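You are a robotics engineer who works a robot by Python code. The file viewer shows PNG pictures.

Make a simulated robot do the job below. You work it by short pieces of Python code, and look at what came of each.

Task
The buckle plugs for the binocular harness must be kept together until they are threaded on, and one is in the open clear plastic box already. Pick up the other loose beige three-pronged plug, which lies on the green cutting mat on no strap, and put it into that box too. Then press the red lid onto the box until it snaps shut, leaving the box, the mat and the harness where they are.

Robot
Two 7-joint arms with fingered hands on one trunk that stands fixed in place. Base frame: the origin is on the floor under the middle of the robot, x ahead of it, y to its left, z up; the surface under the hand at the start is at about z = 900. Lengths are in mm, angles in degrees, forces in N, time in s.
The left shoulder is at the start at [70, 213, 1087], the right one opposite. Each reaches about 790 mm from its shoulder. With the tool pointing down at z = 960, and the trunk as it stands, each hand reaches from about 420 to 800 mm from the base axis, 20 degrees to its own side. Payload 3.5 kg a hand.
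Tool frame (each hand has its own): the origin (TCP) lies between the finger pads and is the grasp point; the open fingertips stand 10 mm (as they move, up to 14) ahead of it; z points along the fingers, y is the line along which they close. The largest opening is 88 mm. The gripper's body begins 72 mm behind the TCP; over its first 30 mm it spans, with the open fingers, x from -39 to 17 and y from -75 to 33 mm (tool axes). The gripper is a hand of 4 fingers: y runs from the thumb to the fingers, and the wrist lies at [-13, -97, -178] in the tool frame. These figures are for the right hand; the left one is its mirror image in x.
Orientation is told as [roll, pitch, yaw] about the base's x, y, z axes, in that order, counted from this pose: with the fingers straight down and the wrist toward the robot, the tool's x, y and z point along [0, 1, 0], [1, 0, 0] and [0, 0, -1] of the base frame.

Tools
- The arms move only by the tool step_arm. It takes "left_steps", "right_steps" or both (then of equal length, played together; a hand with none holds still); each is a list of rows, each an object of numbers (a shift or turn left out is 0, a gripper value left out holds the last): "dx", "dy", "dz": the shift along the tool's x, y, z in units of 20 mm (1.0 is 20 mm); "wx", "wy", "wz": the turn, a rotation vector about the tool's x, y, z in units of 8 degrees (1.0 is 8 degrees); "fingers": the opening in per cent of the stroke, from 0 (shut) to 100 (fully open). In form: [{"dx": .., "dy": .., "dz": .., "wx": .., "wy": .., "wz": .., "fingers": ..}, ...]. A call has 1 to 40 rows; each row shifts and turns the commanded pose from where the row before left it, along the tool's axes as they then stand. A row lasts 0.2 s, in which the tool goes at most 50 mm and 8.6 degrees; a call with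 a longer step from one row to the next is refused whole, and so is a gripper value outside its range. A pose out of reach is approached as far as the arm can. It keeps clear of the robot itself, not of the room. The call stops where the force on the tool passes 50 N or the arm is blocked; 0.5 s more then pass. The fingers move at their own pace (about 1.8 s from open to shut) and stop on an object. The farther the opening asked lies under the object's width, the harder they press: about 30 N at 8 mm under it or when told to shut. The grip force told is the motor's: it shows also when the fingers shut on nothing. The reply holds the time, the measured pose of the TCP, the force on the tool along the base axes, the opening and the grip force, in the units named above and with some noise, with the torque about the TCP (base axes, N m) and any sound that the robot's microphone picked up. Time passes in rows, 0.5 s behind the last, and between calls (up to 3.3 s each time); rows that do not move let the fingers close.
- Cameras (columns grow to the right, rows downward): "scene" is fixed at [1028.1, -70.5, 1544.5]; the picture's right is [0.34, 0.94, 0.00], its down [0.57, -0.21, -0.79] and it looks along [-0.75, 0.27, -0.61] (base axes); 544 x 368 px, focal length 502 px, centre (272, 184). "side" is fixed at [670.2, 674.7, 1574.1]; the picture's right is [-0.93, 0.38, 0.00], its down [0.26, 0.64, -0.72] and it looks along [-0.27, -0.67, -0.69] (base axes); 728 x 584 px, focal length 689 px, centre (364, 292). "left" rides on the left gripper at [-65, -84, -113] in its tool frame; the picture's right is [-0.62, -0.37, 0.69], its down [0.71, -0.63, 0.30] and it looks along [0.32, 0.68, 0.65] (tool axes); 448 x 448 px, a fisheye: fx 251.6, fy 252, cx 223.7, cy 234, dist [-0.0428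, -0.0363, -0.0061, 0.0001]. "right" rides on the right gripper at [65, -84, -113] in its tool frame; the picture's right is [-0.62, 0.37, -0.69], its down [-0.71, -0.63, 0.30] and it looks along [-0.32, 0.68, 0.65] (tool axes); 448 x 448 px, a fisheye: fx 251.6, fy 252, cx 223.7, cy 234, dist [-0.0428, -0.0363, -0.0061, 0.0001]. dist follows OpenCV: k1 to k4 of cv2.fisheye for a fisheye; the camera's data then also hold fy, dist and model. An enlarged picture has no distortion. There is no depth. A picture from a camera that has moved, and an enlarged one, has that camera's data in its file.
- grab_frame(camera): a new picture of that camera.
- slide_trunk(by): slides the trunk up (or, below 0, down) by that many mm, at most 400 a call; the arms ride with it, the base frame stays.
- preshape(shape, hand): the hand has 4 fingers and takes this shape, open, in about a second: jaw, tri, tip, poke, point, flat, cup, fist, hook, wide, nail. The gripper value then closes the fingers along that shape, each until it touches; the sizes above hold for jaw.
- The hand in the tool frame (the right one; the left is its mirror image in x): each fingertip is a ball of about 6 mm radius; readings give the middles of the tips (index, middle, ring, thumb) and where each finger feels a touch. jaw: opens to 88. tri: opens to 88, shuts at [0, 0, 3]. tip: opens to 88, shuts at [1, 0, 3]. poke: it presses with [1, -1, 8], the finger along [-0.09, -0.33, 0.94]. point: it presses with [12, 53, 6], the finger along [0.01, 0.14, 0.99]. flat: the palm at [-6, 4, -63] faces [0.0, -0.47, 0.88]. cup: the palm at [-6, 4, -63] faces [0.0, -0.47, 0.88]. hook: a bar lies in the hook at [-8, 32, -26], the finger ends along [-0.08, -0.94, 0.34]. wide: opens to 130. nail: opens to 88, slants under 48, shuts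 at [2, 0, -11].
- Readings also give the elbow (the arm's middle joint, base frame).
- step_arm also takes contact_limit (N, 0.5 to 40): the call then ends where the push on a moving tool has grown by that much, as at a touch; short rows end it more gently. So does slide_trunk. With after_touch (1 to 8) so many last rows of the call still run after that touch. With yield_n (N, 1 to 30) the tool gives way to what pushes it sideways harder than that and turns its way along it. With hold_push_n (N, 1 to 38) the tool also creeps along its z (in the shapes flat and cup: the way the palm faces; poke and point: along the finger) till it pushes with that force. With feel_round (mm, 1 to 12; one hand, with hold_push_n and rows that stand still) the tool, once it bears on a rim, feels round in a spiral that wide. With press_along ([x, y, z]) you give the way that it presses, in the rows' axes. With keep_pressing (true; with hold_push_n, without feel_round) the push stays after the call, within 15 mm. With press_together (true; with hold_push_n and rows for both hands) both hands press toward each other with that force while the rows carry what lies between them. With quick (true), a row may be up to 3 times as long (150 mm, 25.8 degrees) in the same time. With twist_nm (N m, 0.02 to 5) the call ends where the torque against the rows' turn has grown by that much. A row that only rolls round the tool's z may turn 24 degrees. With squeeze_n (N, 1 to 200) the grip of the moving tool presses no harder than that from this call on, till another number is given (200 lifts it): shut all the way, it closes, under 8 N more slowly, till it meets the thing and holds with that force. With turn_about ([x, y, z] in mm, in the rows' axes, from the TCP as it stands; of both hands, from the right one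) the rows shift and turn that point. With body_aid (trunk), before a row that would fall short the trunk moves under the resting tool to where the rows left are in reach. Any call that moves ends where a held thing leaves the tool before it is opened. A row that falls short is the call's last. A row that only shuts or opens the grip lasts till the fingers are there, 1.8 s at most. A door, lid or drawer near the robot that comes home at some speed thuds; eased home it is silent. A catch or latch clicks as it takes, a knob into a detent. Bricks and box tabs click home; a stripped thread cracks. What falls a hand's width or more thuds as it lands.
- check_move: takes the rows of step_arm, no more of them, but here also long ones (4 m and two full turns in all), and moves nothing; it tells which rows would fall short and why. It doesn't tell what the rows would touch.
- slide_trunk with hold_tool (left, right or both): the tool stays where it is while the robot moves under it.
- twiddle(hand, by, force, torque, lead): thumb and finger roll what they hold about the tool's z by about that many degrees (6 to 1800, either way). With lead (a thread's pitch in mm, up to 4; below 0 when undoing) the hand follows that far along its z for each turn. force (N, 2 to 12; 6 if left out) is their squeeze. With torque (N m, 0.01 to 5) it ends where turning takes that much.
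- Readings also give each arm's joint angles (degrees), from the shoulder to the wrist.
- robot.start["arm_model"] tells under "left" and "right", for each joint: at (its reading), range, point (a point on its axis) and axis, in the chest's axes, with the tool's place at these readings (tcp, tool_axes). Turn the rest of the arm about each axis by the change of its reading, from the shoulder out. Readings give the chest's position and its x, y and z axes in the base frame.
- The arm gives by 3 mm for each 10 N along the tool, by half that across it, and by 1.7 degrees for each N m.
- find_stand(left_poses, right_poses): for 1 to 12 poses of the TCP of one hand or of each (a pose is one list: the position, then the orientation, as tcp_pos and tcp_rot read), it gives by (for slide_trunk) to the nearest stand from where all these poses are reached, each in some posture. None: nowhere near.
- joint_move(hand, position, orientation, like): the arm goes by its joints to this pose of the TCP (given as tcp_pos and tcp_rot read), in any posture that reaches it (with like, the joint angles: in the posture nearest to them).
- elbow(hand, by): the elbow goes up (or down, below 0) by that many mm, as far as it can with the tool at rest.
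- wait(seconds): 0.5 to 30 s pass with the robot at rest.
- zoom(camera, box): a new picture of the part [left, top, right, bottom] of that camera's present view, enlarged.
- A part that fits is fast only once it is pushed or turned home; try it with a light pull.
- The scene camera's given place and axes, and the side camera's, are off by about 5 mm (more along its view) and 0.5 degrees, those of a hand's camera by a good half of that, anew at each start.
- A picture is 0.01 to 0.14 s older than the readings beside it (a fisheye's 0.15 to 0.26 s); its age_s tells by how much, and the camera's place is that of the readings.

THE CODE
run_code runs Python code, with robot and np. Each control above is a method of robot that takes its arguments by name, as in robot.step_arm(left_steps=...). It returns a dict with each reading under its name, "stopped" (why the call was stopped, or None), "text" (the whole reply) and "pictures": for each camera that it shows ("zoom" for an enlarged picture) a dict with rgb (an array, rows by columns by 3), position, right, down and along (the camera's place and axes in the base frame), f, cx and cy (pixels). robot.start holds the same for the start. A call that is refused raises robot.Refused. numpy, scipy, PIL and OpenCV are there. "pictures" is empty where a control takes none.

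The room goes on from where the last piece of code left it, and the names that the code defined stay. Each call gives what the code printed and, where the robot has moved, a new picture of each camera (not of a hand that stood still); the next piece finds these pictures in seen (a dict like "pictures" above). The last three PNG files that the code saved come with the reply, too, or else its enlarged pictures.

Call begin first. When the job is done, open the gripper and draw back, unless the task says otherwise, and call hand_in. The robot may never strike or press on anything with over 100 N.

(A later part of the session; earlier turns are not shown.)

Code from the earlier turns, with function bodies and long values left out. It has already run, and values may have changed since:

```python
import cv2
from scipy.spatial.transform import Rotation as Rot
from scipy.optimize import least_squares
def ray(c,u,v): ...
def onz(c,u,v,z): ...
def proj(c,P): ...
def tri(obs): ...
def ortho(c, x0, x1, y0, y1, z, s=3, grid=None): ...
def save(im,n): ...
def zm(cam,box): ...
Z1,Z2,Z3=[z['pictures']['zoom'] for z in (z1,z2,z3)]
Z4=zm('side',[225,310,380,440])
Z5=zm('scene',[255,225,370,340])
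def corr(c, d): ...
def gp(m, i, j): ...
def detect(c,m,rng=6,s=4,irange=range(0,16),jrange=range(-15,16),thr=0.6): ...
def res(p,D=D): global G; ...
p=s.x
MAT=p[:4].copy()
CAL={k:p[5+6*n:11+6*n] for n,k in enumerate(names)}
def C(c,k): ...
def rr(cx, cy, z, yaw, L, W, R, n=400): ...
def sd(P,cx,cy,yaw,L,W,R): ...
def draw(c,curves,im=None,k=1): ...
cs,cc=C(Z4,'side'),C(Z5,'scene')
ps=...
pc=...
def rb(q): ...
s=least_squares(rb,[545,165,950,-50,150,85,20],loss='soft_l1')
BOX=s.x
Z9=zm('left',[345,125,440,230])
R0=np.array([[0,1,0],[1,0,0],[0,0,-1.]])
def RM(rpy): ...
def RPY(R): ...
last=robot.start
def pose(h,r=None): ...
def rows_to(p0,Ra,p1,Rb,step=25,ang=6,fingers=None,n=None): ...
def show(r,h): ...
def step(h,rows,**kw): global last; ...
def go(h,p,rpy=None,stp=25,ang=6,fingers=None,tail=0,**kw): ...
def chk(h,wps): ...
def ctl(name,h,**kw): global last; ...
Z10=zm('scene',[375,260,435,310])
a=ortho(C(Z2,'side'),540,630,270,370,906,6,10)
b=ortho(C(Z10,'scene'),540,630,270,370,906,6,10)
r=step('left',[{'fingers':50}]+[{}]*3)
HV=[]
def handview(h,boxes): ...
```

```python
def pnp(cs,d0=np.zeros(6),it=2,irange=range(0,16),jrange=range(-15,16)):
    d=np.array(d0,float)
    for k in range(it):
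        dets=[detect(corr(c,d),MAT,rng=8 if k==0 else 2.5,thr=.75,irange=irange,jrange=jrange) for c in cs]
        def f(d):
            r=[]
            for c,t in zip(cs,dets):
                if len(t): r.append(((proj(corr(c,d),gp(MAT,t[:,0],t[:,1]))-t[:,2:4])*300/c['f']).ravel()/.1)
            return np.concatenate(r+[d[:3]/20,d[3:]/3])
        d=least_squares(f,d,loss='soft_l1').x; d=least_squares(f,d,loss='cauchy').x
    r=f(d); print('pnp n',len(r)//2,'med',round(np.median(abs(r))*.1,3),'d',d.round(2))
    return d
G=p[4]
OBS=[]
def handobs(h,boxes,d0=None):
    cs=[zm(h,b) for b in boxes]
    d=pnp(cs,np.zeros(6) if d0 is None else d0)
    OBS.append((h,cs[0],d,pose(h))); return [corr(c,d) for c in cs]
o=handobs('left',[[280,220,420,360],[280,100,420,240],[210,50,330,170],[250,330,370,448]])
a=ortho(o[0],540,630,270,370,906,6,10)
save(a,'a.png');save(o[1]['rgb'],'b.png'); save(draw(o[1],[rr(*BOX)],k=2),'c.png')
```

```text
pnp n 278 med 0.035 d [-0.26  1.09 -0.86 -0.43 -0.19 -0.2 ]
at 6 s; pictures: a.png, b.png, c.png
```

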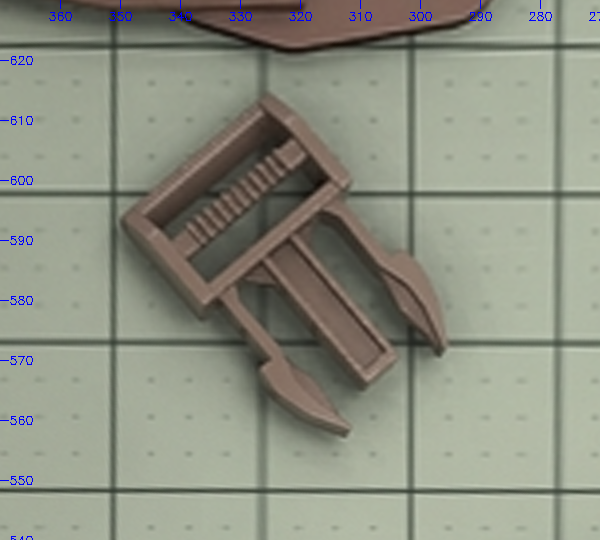

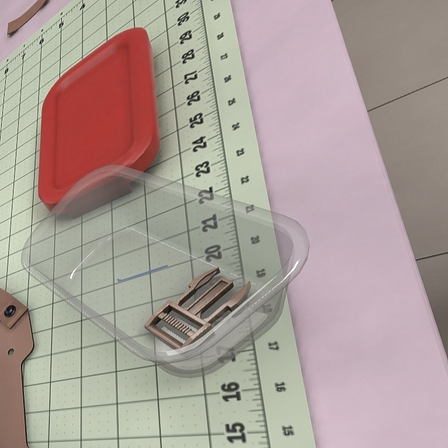

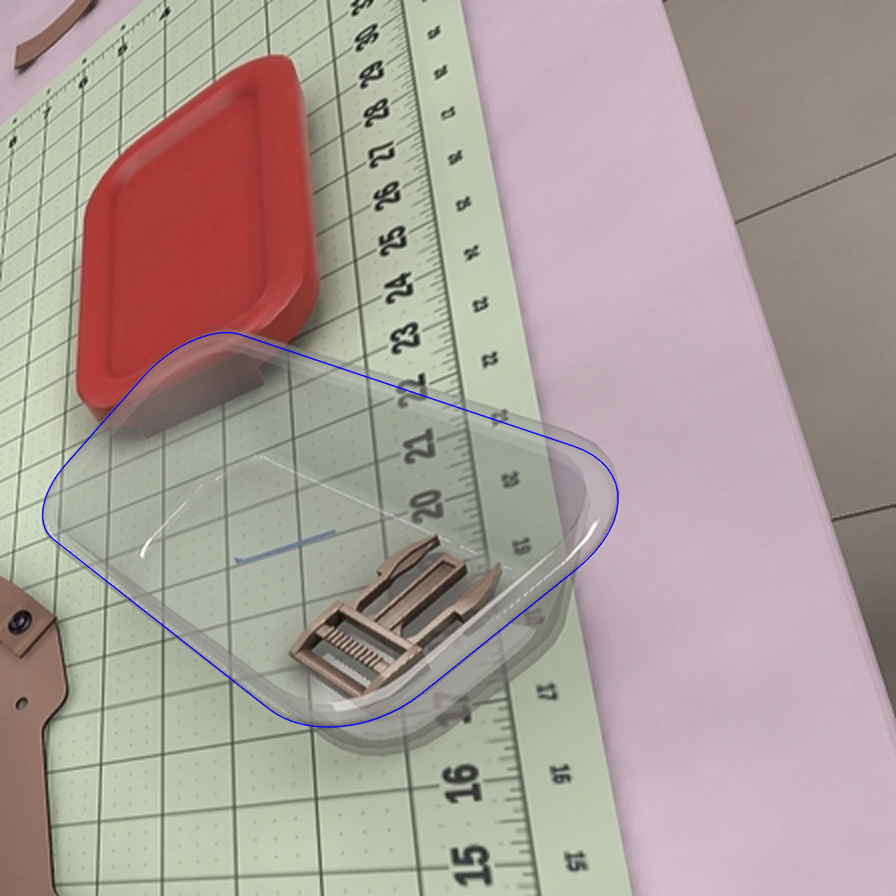

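```python
go('left',[594.5,328,960],[0,0,-49],stp=20,tail=2)
go('left',[594.5,328,915],[0,0,-49],stp=10,tail=3,contact_limit=4)
print(last['left_fingertips'])
a=zm('left',[170,190,330,350]); b=zm('scene',[365,235,445,315]); c=zm('side',[260,450,380,570])
```

```text
t 8.3 left [594.6, 329.0, 957.7] [0.2, 0.0, -49.3] F [1.0, 0.2, -0.8] T [0.01, 0.0, -0.04] gap 44.0 grip 0.0 stop None
    left joints allow a turn about the tool's z of: [10.0, -180.0]
t 10.8 left [594.8, 328.9, 914.1] [0.1, 0.1, -49.2] F [-0.8, 1.1, 0.3] T [0.03, 0.01, -0.03] gap 44.0 grip 0.1 stop None
    left joints allow a turn about the tool's z of: [30.0, -180.0]
[[0.3, 28.9, -9.2], [7.0, -2.8, -39.8], [21.4, -6.3, -45.3], [-1.1, -28.0, -12.0]]
at 11 s; pictures: scene, left, side, 040_zoom.png, 041_zoom.png, 042_zoom.png
```

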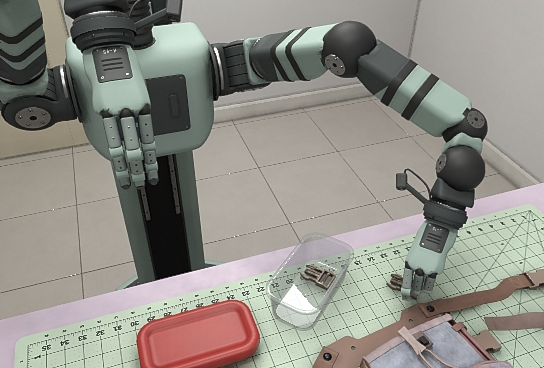

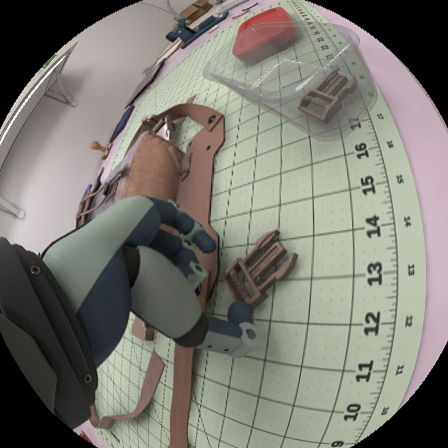

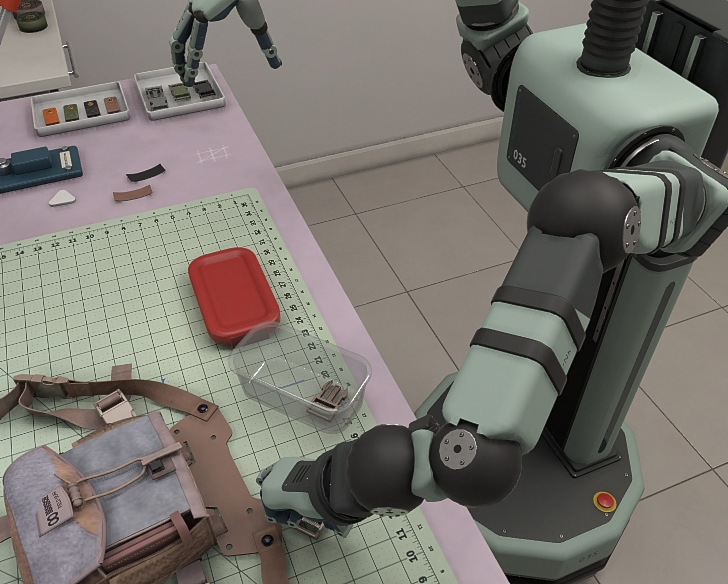

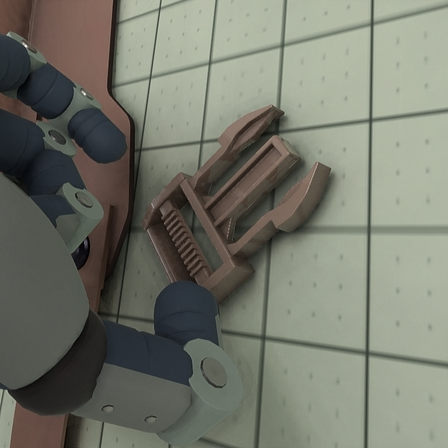

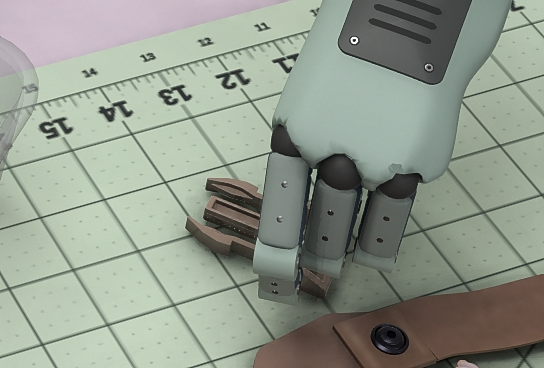

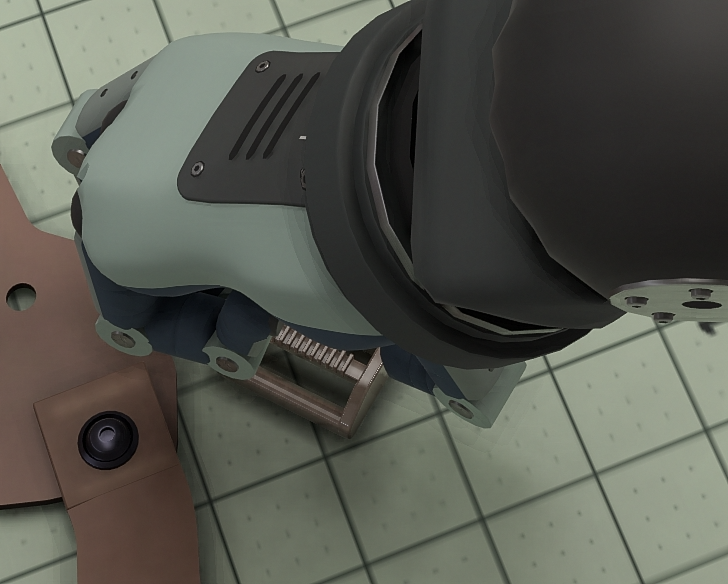

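```python
o=handobs('left',[[230,140,390,300],[240,270,400,430],[170,190,330,350]])
P,R=pose('left')
tips=np.array(last['left_fingertips'])@R.T+P
print(tips.round(1))
def circ(c,r=6,z=None):
    a=np.linspace(0,2*np.pi,30); return np.stack([c[0]+r*np.cos(a),c[1]+r*np.sin(a),0*a+(c[2] if z is None else z)],1)
save(draw(o[2],[circ(tips[0]),circ(tips[3]),circ(tips[0],z=904),circ(tips[3],z=904)],k=2),'a.png')
```

```text
pnp n 39 med 0.08 d [-1.13  2.04 -1.28 -0.35 -0.2  -0.11]
[[613.9 307.2 923.3]
 [598.3 335.5 953.9]
 [606.9 347.5 959.4]
 [575.7 349.3 926.1]]
at 11 s; pictures: a.png
```

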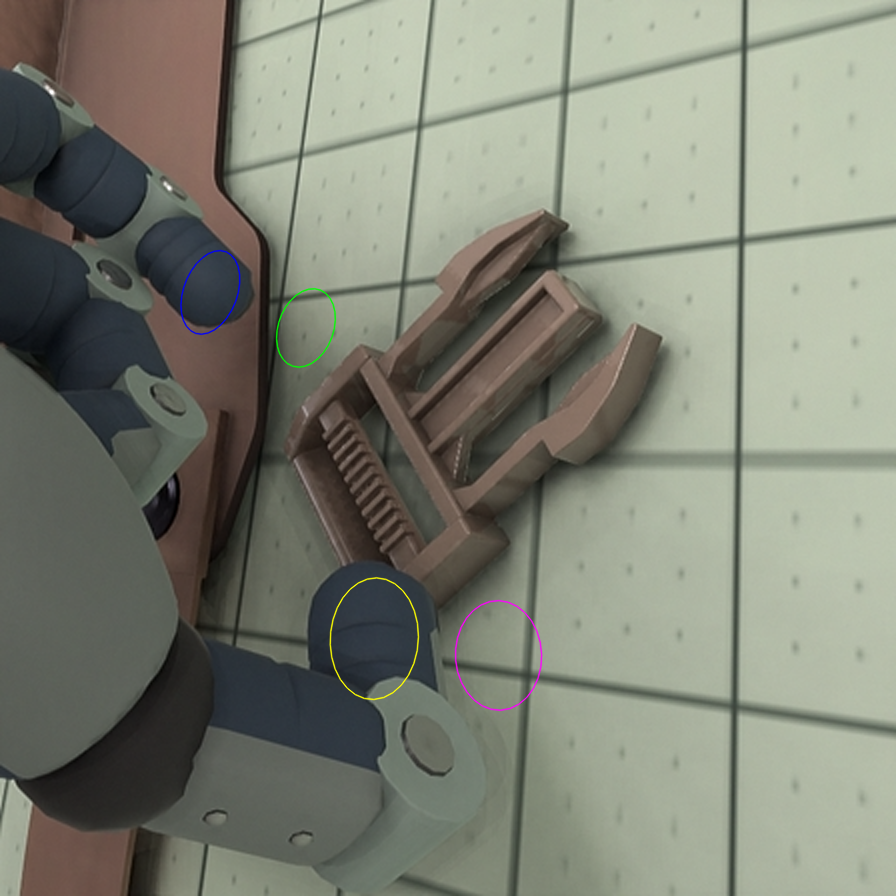

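```python
go('left',[594.6,328.3,902],[0,0,-49],stp=4,tail=2,contact_limit=3)
go('left',[594.6,328.3,890],[0,0,-49],stp=1.5,contact_limit=2)
print(last['text'])
a=zm('left',[170,190,330,350]); b=zm('scene',[365,235,445,315])
```

```text
t 12.2 left [594.7, 328.1, 902.9] [0.0, 0.1, -48.5] F [0.0, 0.2, 0.8] T [0.04, 0.02, 0.0] gap 44.0 grip 0.0 stop None
    left joints allow a turn about the tool's z of: [30.0, -180.0]
t 13.9 left [595.1, 328.6, 898.7] [-0.1, 0.0, -49.1] F [1.2, 0.3, 0.2] T [0.0, -0.01, -0.01] gap 44.0 grip 0.0 stop stopped in row 6 (left hand): the force on the tool changed by as much as was asked; the commanded pose now lies on the row's line, as far along as the tool got
    left_touch: [[-3.4, 25.9, -4.1], -, -, -]
    left joints allow a turn about the tool's z of: [10.0, -180.0]
    stopped in row 6 (left hand): the force on the tool changed by as much as was asked; the commanded pose now lies on the row's line, as far along as the tool got
t: 13.9
left_tcp_pos: [595.1, 328.6, 898.7]
left_tcp_rot: [-0.1, 0.0, -49.1]
left_force: [1.2, 0.3, 0.2]
left_wrist_torque: [0.0, -0.01, -0.01]
left_finger_gap: 44.0
left_grip_force: 0.0
left_shape: nail
left_fingertips: [[0.3, 28.9, -9.2], [7.0, -2.8, -39.8], [21.4, -6.3, -45.3], [-1.1, -28.0, -12.0]]
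left_touch: [[-3.4, 25.9, -4.1], -, -, -]
left_joint angles: [119.4, 17.9, -30.2, 60.8, -63.8, -25.7, -31.0]
left_elbow: [320.6, 318.2, 1202.1]
right_tcp_pos: [532.5, -48.6, 1220.4]
right_tcp_rot: [-0.1, 0.2, 0.0]
right_force: [0.0, -1.3, 0.1]
right_wrist_torque: [-0.02, -0.01, 0.0]
right_finger_gap: 87.7
right_grip_force: 0.1
right_shape: jaw
right_fingertips: [[4.9, 49.0, 2.4], [-8.8, 50.1, 3.7], [-22.9, 50.0, 0.0], [0.3, -50.0, 1.5]]
right_joint angles: [158.6, -2.5, 44.6, 65.0, 59.6, -47.4, -22.5]
right_elbow: [197.2, -180.5, 1352.5]
left joints allow a turn about the tool's z of: [10.0, -180.0]
trunk travel left (down, up): [-650.0, 190.0]
chest position: [4.2, 0.9, 1086.8]
chest axes: [[1.0, 0.0, -0.0033], [0.0, 1.0, -0.0012], [0.0033, 0.0012, 1.0]]
stopped in row 6 (left hand): the force on the tool changed by as much as was asked; the commanded pose now lies on the row's line, as far along as the tool got
at 14 s; pictures: scene, left, side, 049_zoom.png, 050_zoom.png
```

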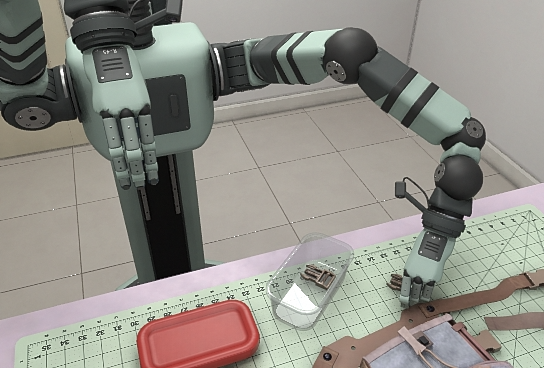

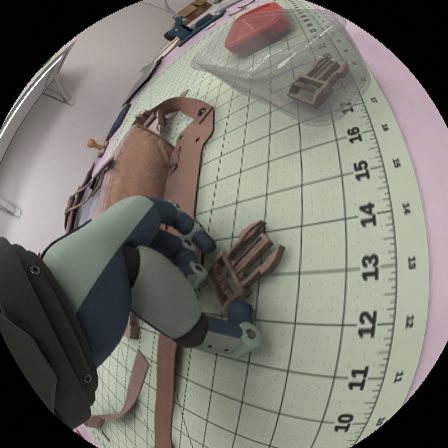

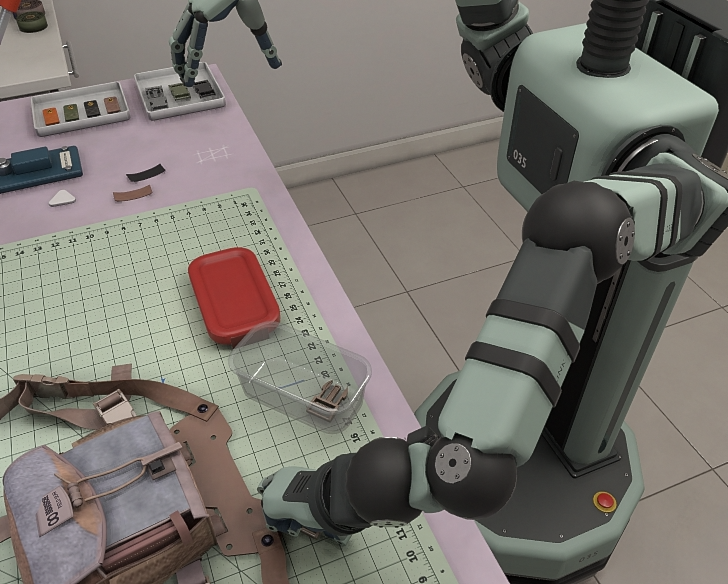

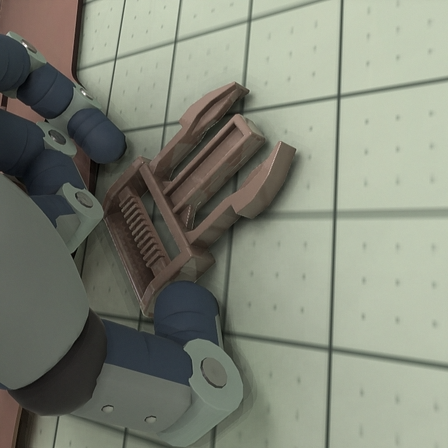

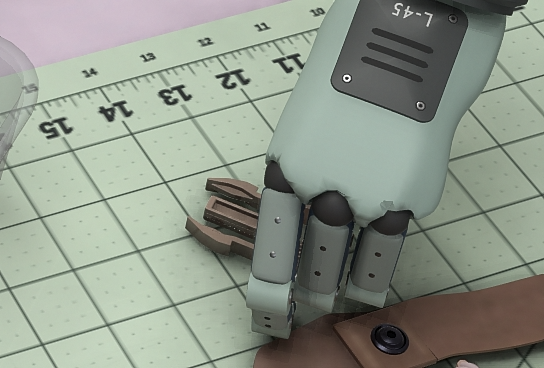

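```python
step('left',[{'fingers':0}]+[{}]*5,squeeze_n=6,hold_push_n=2)
print(last['left_fingertips'])
a=zm('left',[170,190,330,350])
step('left',[{'dz':-.3}]*4+[{}]*2)
print(last['left_fingertips'])
a=zm('left',[170,190,330,350]); b=zm('scene',[365,235,445,315])
```

```text
t 16.7 left [594.8, 328.5, 898.3] [-0.1, 0.0, -49.1] F [-0.5, -0.5, 1.0] T [-0.03, -0.02, 0.0] gap 27.7 grip 6.0 stop None
    left_touch: [[-2.3, 15.8, -9.6], -, -, [-2.3, -16.7, -11.3]]
    left joints allow a turn about the tool's z of: [10.0, -180.0]
[[-2.5, 18.7, -9.1], [7.2, -1.9, -49.0], [20.9, -4.3, -54.0], [-2.3, -22.0, -10.6]]
t 18.0 left [595.7, 329.3, 920.5] [-0.1, 0.1, -49.2] F [0.8, -1.1, -0.6] T [0.02, 0.0, 0.01] gap 27.5 grip 6.1 stop None
    left_touch: [[-2.3, 15.8, -9.7], -, -, [-1.7, -17.0, -11.3]]
    left joints allow a turn about the tool's z of: [10.0, -180.0]
[[-2.5, 18.7, -9.1], [7.2, -1.9, -49.0], [20.9, -4.3, -54.0], [-2.3, -22.0, -10.6]]
at 18 s; pictures: scene, left, side, 053_zoom.png, 055_zoom.png, 056_zoom.png
```

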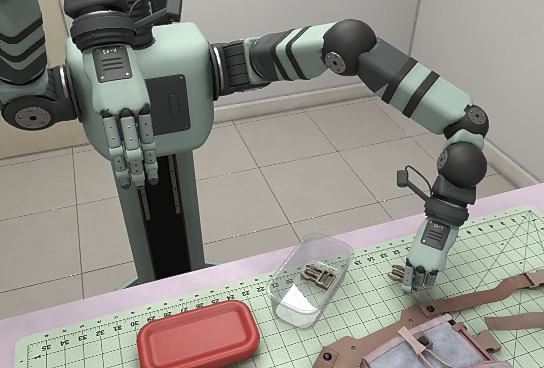

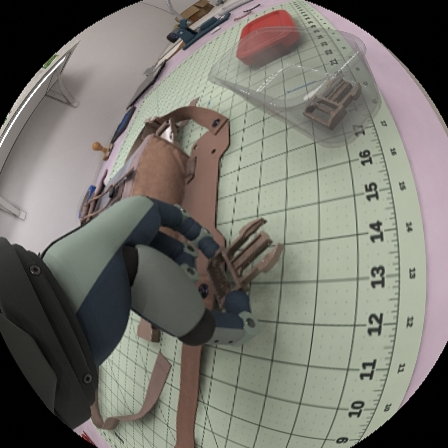

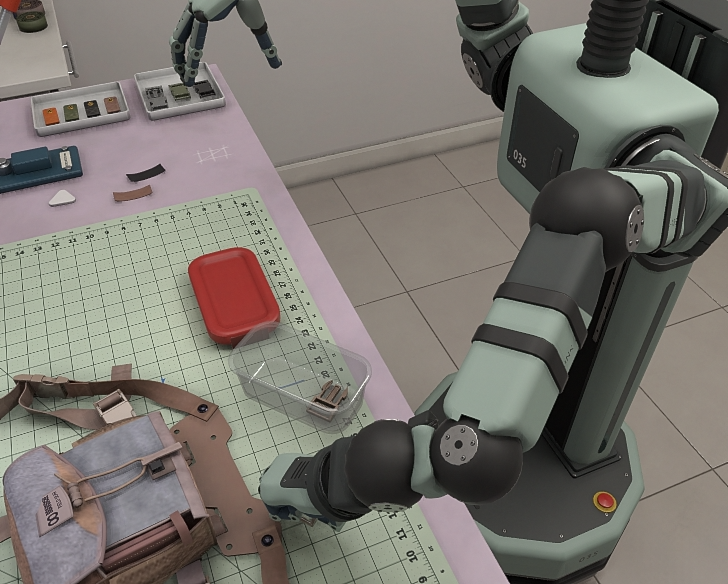

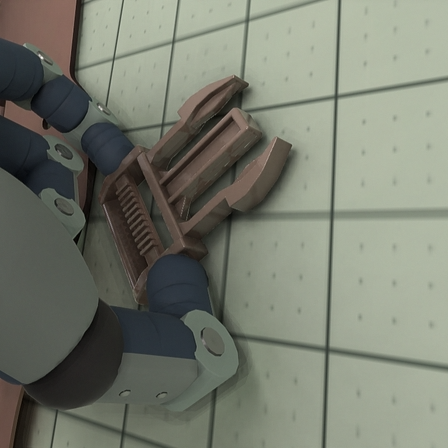

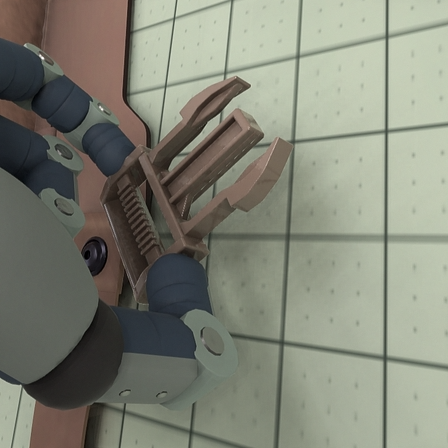

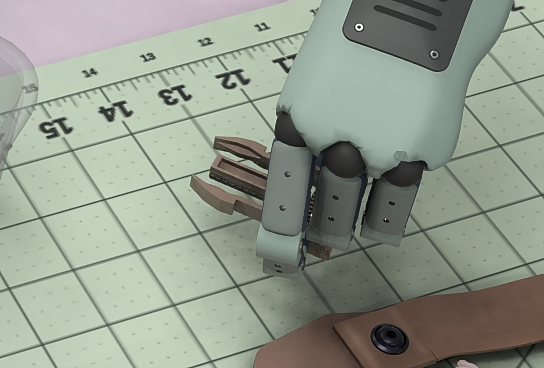

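```python
go('left',[595,329,1000],[0,0,-51],stp=10,tail=2)
o=handobs('left',[[260,60,410,210],[250,200,400,350],[240,300,380,440]])
zs=C(zm('side',[225,310,380,440]),'side'); zc=C(zm('scene',[255,225,370,340]),'scene')
def boxview(c,z,s=4,B=None,L=100,W=60):
    B=BOX if B is None else B
    t=np.radians(B[3]); a=np.arange(-L,L,1/s); b=np.arange(W,-W,-1/s); Bb,A=np.meshgrid(b,a,indexing='ij')
    P=np.stack([B[0]+A*np.cos(t)-Bb*np.sin(t),B[1]+A*np.sin(t)+Bb*np.cos(t),0*A+z],-1)
    uv=(proj(c,P)-.5).astype(np.float32); im=cv2.remap(np.ascontiguousarray(c['rgb']),uv[...,0],uv[...,1],cv2.INTER_CUBIC)
    for x in range(-L//10*10+10,L,10):
        u=int((x+L)*s); cv2.line(im,(u,0),(u,6),(0,0,255)); 
        if x%20==0: cv2.putText(im,str(x),(u-10,18),0,.4,(0,0,255))
    for y in range(-W//10*10+10,W,10):
        v=int((W-y)*s); cv2.line(im,(0,v),(6,v),(0,0,255)); cv2.putText(im,str(y),(8,v+4),0,.4,(0,0,255))
    return im
save(np.vstack([np.hstack([boxview(zs,901),boxview(zc,901)]),np.hstack([boxview(o[0],901),boxview(cs,901)])]),'a.png')
```

```text
t 20.2 left [594.1, 328.4, 1000.3] [-0.3, 0.0, -51.0] F [-0.1, -0.1, 0.1] T [-0.01, -0.01, 0.01] gap 27.5 grip 6.4 stop None
    left_touch: [[-1.8, 15.8, -10.2], -, -, [-1.9, -17.5, -10.8]]
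    left joints allow a turn about the tool's z of: [10.0, -90.0]
pnp n 97 med 0.082 d [-1.76  1.02  0.27 -0.24 -0.24  0.25]
at 20 s; pictures: scene, left, side, a.png
```

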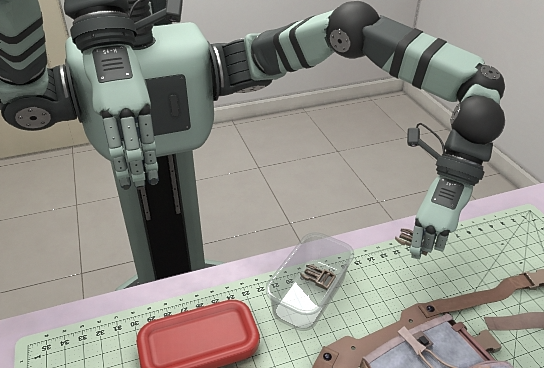

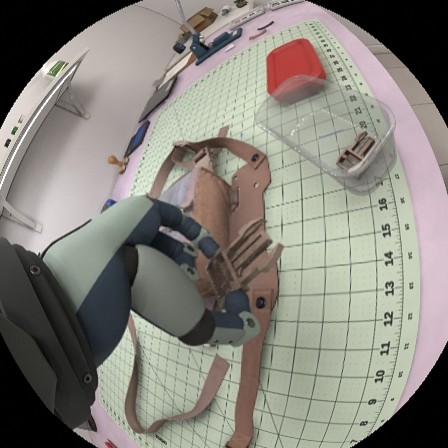

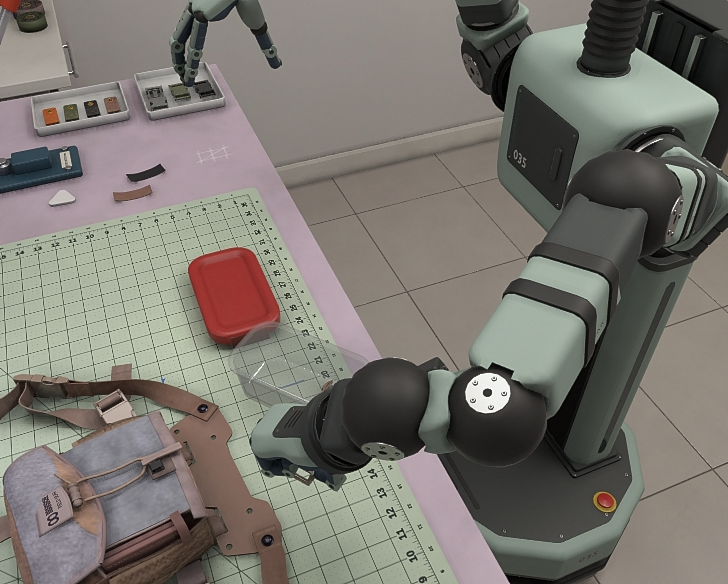

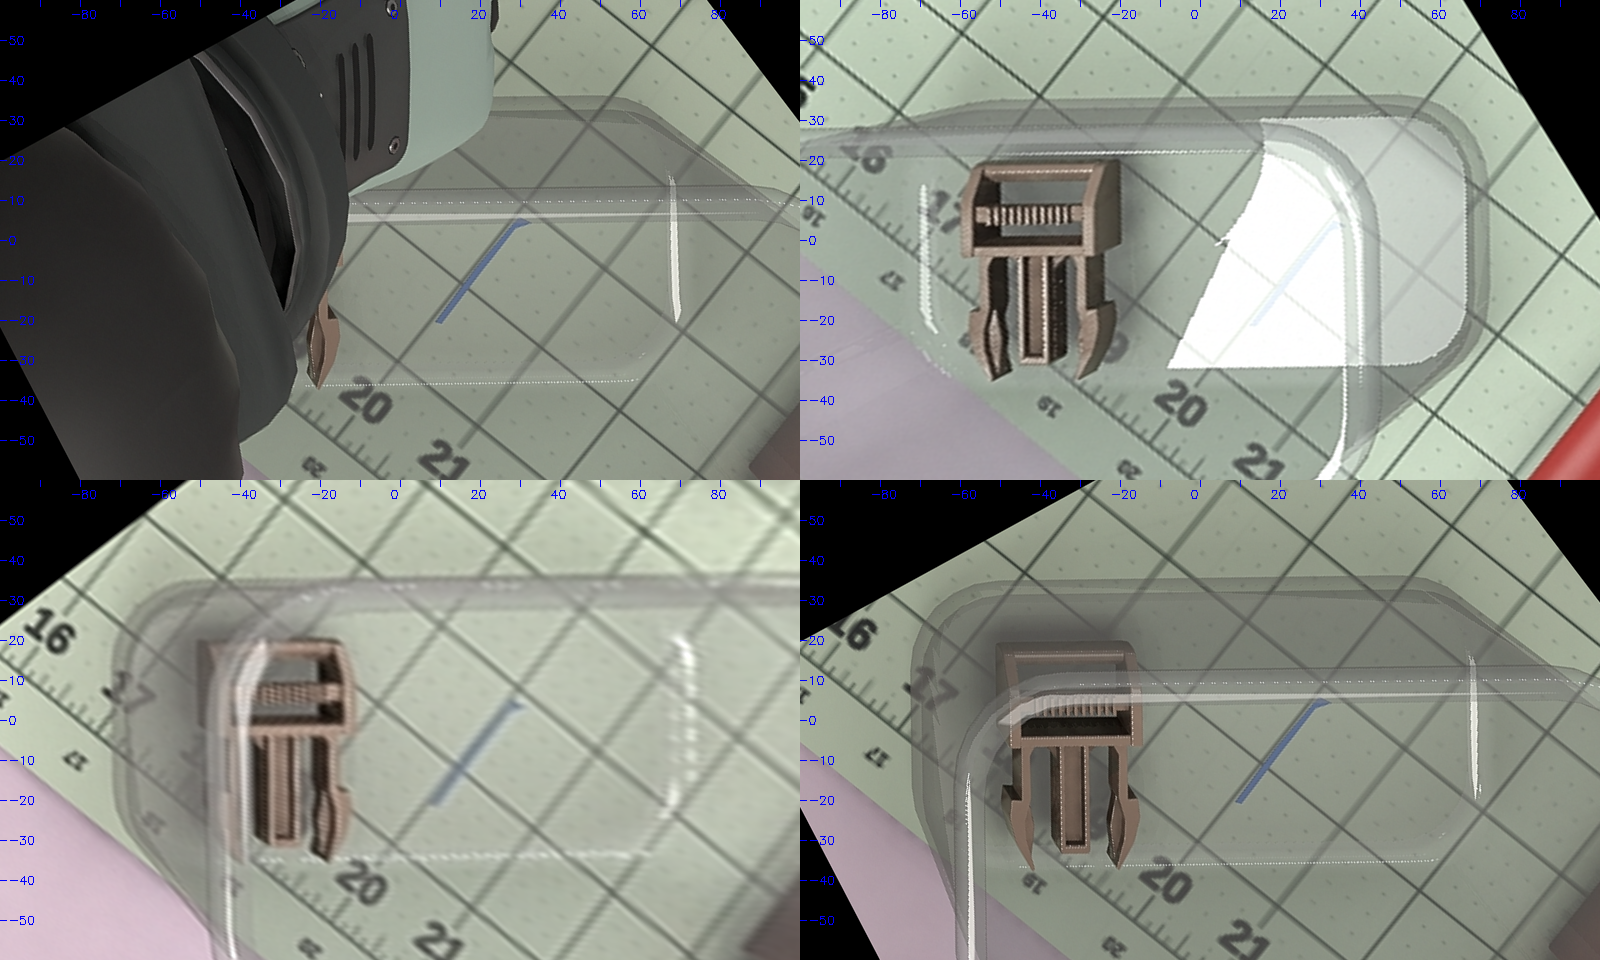

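```python
def bxy(a,b,z,B=None):
    B=BOX if B is None else B
    t=np.radians(B[3]); return np.array([B[0]+a*np.cos(t)-b*np.sin(t),B[1]+a*np.sin(t)+b*np.cos(t),z])
off=np.array([1,-1.5,0])
go('left',bxy(20,5,1000)+off,[0,0,-51],stp=12,tail=2)
go('left',bxy(20,5,945)+off,[0,0,-51],stp=5,tail=3,contact_limit=2.5)
a=zm('left',[150,140,370,360]); b=zm('scene',[255,205,385,335]); c=zm('side',[215,290,385,440])
```

```text
t 24.0 left [566.5, 153.0, 1000.3] [0.3, -0.1, -51.0] F [-0.1, 0.2, 0.1] T [-0.02, 0.01, -0.01] gap 27.4 grip 6.1 stop None
    left_touch: [[-0.8, 16.1, -10.5], -, -, [-3.0, -17.6, -10.7]]
    left joints allow a turn about the tool's z of: [40.0, -20.0]
t 28.0 left [567.6, 155.8, 943.9] [0.0, 0.2, -51.0] F [0.0, 0.8, 0.1] T [-0.03, -0.01, 0.0] gap 27.5 grip 6.6 stop None
    left_touch: [[0.0, 16.0, -9.8], -, -, [-0.6, -16.5, -10.4]]
    left joints allow a turn about the tool's z of: [40.0, -20.0]
at 28 s; pictures: scene, left, side, 067_zoom.png, 068_zoom.png, 069_zoom.png
```

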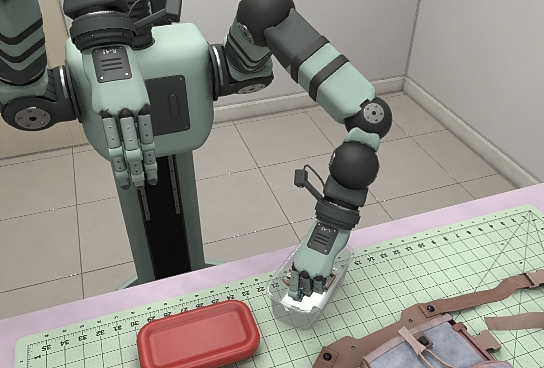

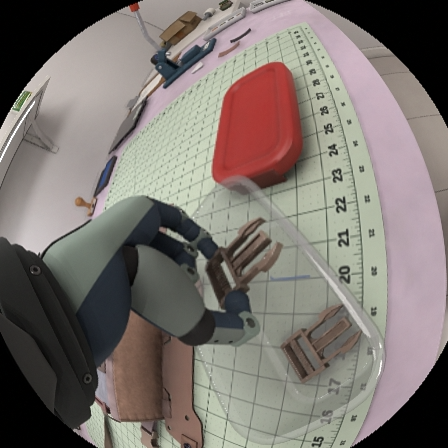

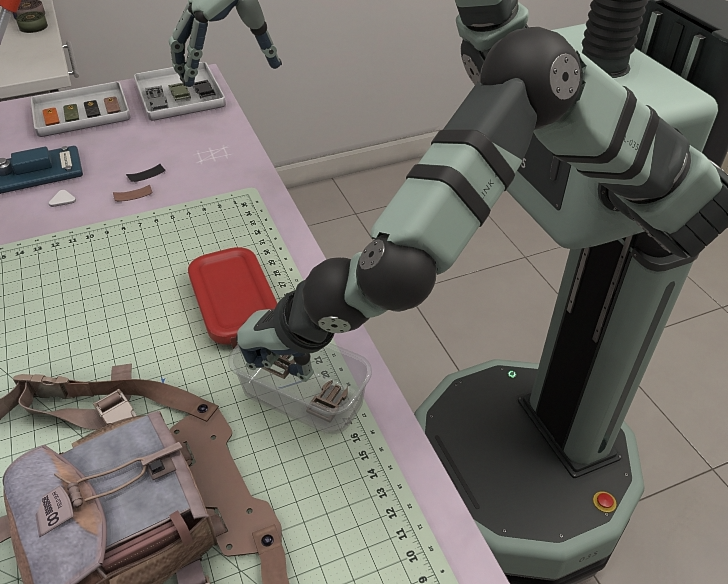

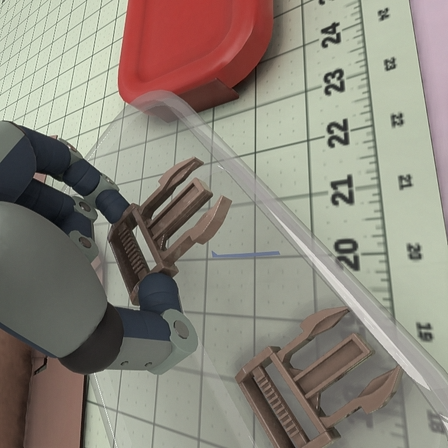

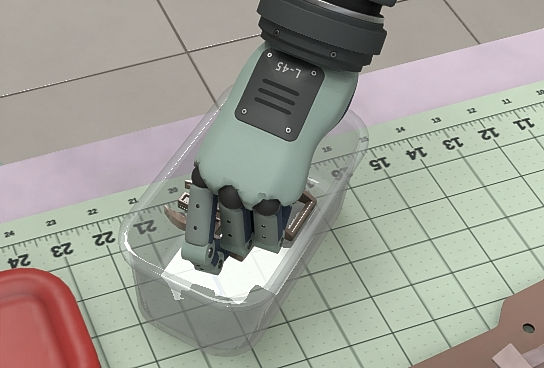

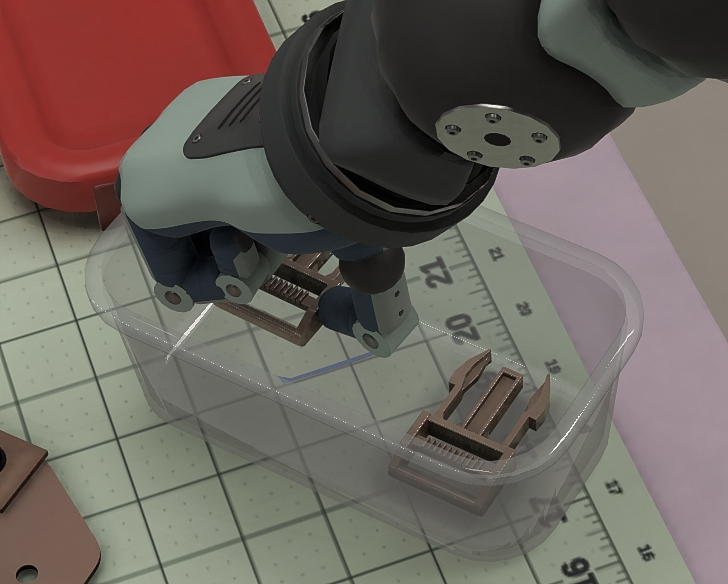

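```python
go('left',bxy(19,4,918)+off,[0,0,-51],stp=3,tail=3,contact_limit=2)
a=zm('left',[150,140,370,360]); b=zm('scene',[255,225,370,340]); c=zm('side',[225,310,380,440])
```

```text
t 30.6 left [565.6, 154.7, 919.1] [0.3, -0.1, -51.1] F [0.1, -0.1, 0.1] T [0.04, 0.01, -0.01] gap 27.5 grip 6.2 stop None
    left_touch: [[-1.2, 16.4, -10.3], -, [30.8, 13.8, -29.1], [-2.0, -16.4, -10.8]]
    left joints allow a turn about the tool's z of: [50.0, -20.0]
at 31 s; pictures: scene, left, side, 072_zoom.png, 073_zoom.png, 074_zoom.png
```

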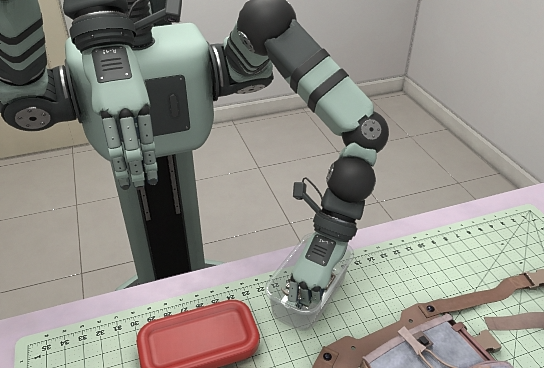

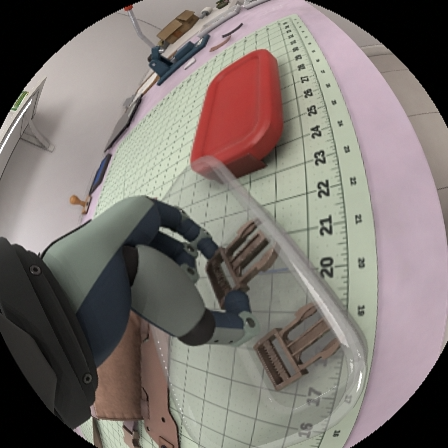

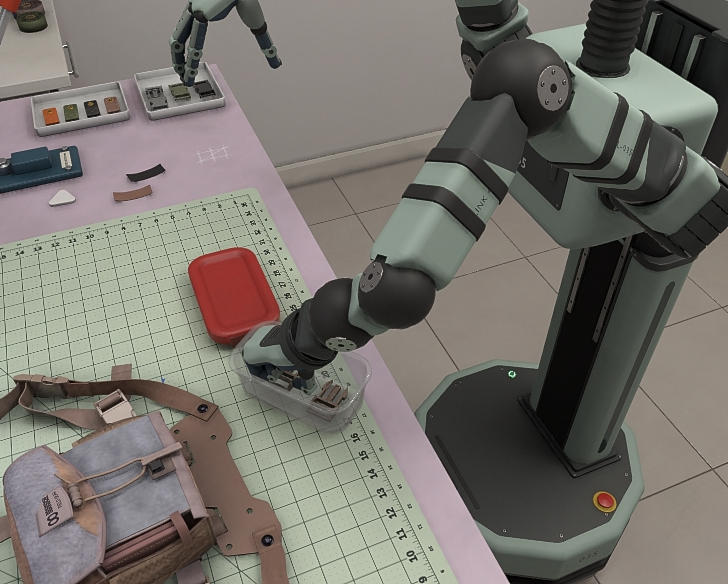

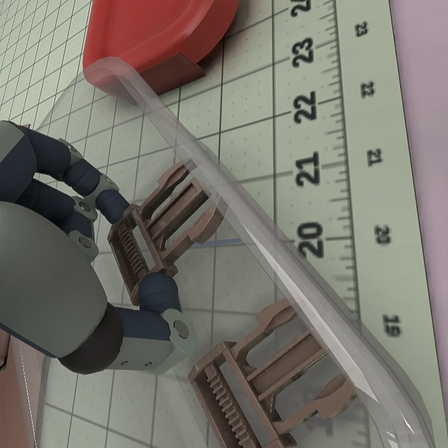

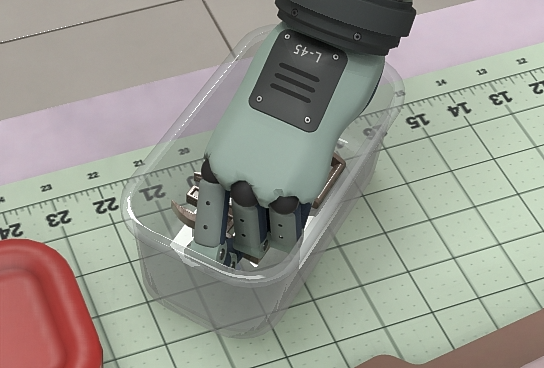

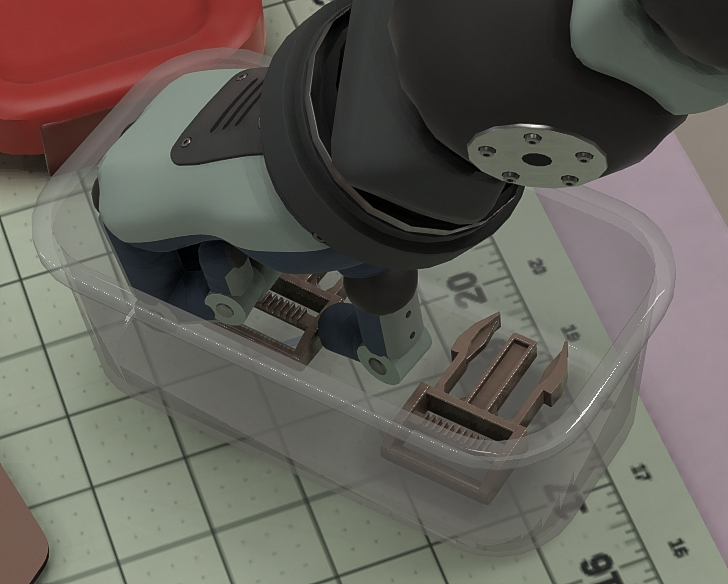

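```python
Rl=RM([0,0,-51])@Rot.from_rotvec([0,7,0],degrees=True).as_matrix()
go('left',bxy(19,3.5,918)+off,RPY(Rl),stp=3,ang=2,tail=2,contact_limit=2)
go('left',bxy(19,3.5,902)+off,RPY(Rl),stp=1.5,tail=2,contact_limit=2)
a=zm('left',[150,140,370,360]); b=zm('scene',[255,225,370,340]); c=zm('side',[225,310,380,440])
```

```text
t 32.0 left [563.0, 155.5, 917.7] [6.9, -0.1, -50.8] F [-0.2, 0.3, 0.6] T [0.03, -0.03, 0.01] gap 27.5 grip 5.9 stop None
    left_touch: [[-1.4, 16.1, -10.0], -, -, [-2.0, -17.7, -10.6]]
    left joints allow a turn about the tool's z of: [60.0, -10.0]
t 34.8 left [564.0, 154.1, 904.2] [6.9, 0.0, -50.8] F [0.6, 0.1, 0.2] T [0.04, 0.0, 0.0] gap 27.3 grip 6.1 stop stopped in row 11 (left hand): the force on the tool changed by as much as was asked; the commanded pose now lies on the row's line, as far along as the tool got
    left_touch: [[-0.7, 16.3, -9.8], -, -, [-0.5, -17.1, -10.7]]
    left joints allow a turn about the tool's z of: [60.0, -20.0]
    stopped in row 11 (left hand): the force on the tool changed by as much as was asked; the commanded pose now lies on the row's line, as far along as the tool got
at 35 s; pictures: scene, left, side, 078_zoom.png, 079_zoom.png, 080_zoom.png
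```

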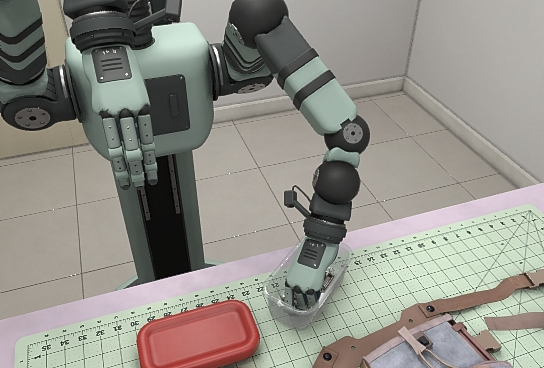

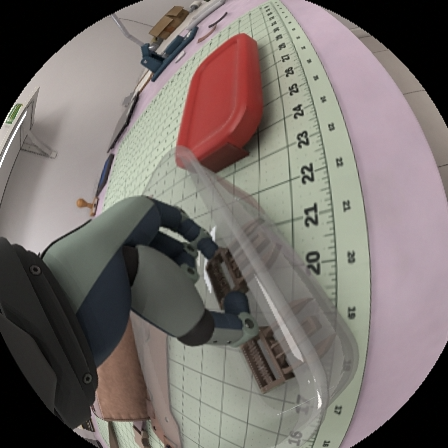

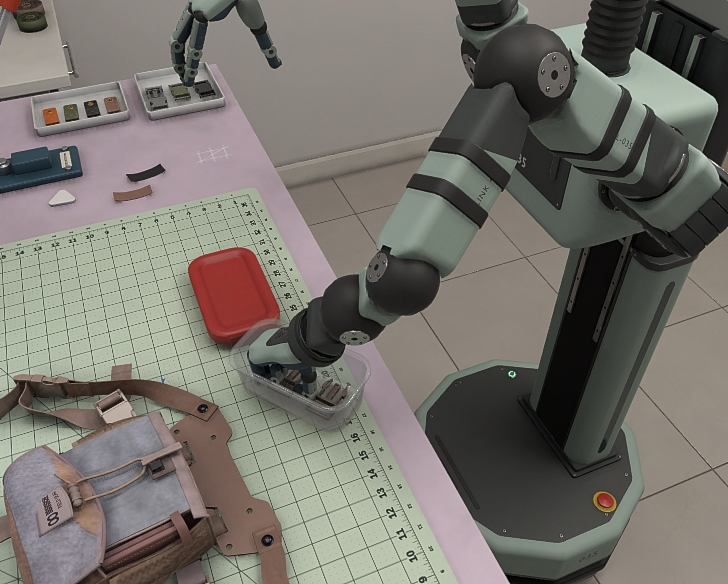

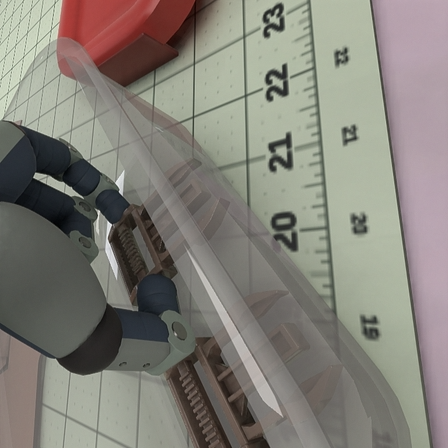

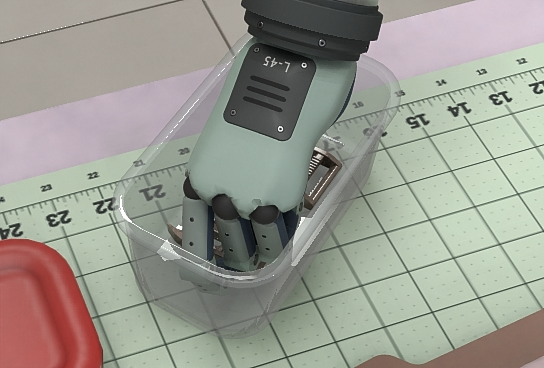

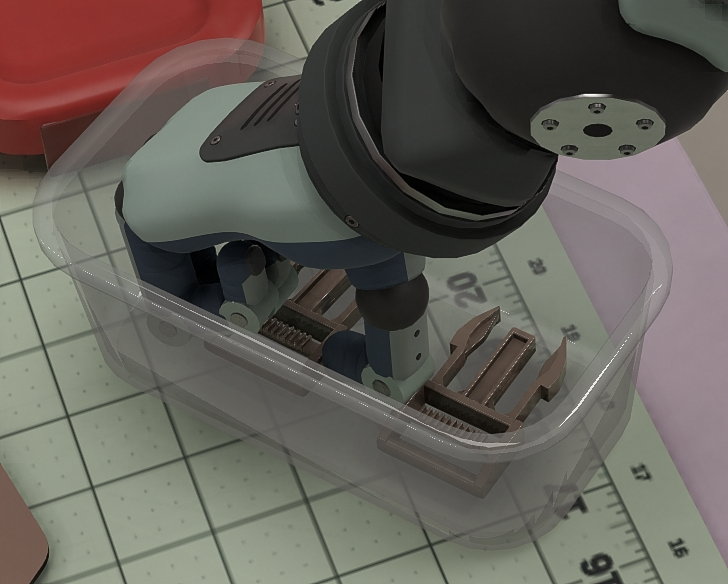

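```python
step('left',[{'fingers':43}]+[{}]*3)
print(last['left_fingertips'])
P,R=pose('left')
go('left',P+[0,0,25],stp=4,tail=1,contact_limit=3)
a=zm('left',[150,140,370,360]); c=zm('side',[225,310,380,440])
```

```text
t 36.5 left [564.1, 154.1, 904.1] [6.9, -0.1, -50.8] F [-0.3, -0.4, -0.7] T [0.0, 0.03, -0.06] gap 38.9 grip 0.0 stop None
    left joints allow a turn about the tool's z of: [60.0, -20.0]
[[-1.6, 25.2, -9.9], [7.2, -1.9, -49.0], [21.0, -2.5, -55.2], [0.5, -26.1, -10.7]]
t 38.4 left [564.4, 152.9, 930.6] [6.9, -0.1, -50.8] F [0.6, 0.7, -0.6] T [-0.01, -0.01, -0.02] gap 37.5 grip 0.0 stop None
    left joints allow a turn about the tool's z of: [60.0, -10.0]
at 38 s; pictures: scene, left, side, 084_zoom.png, 085_zoom.png
```

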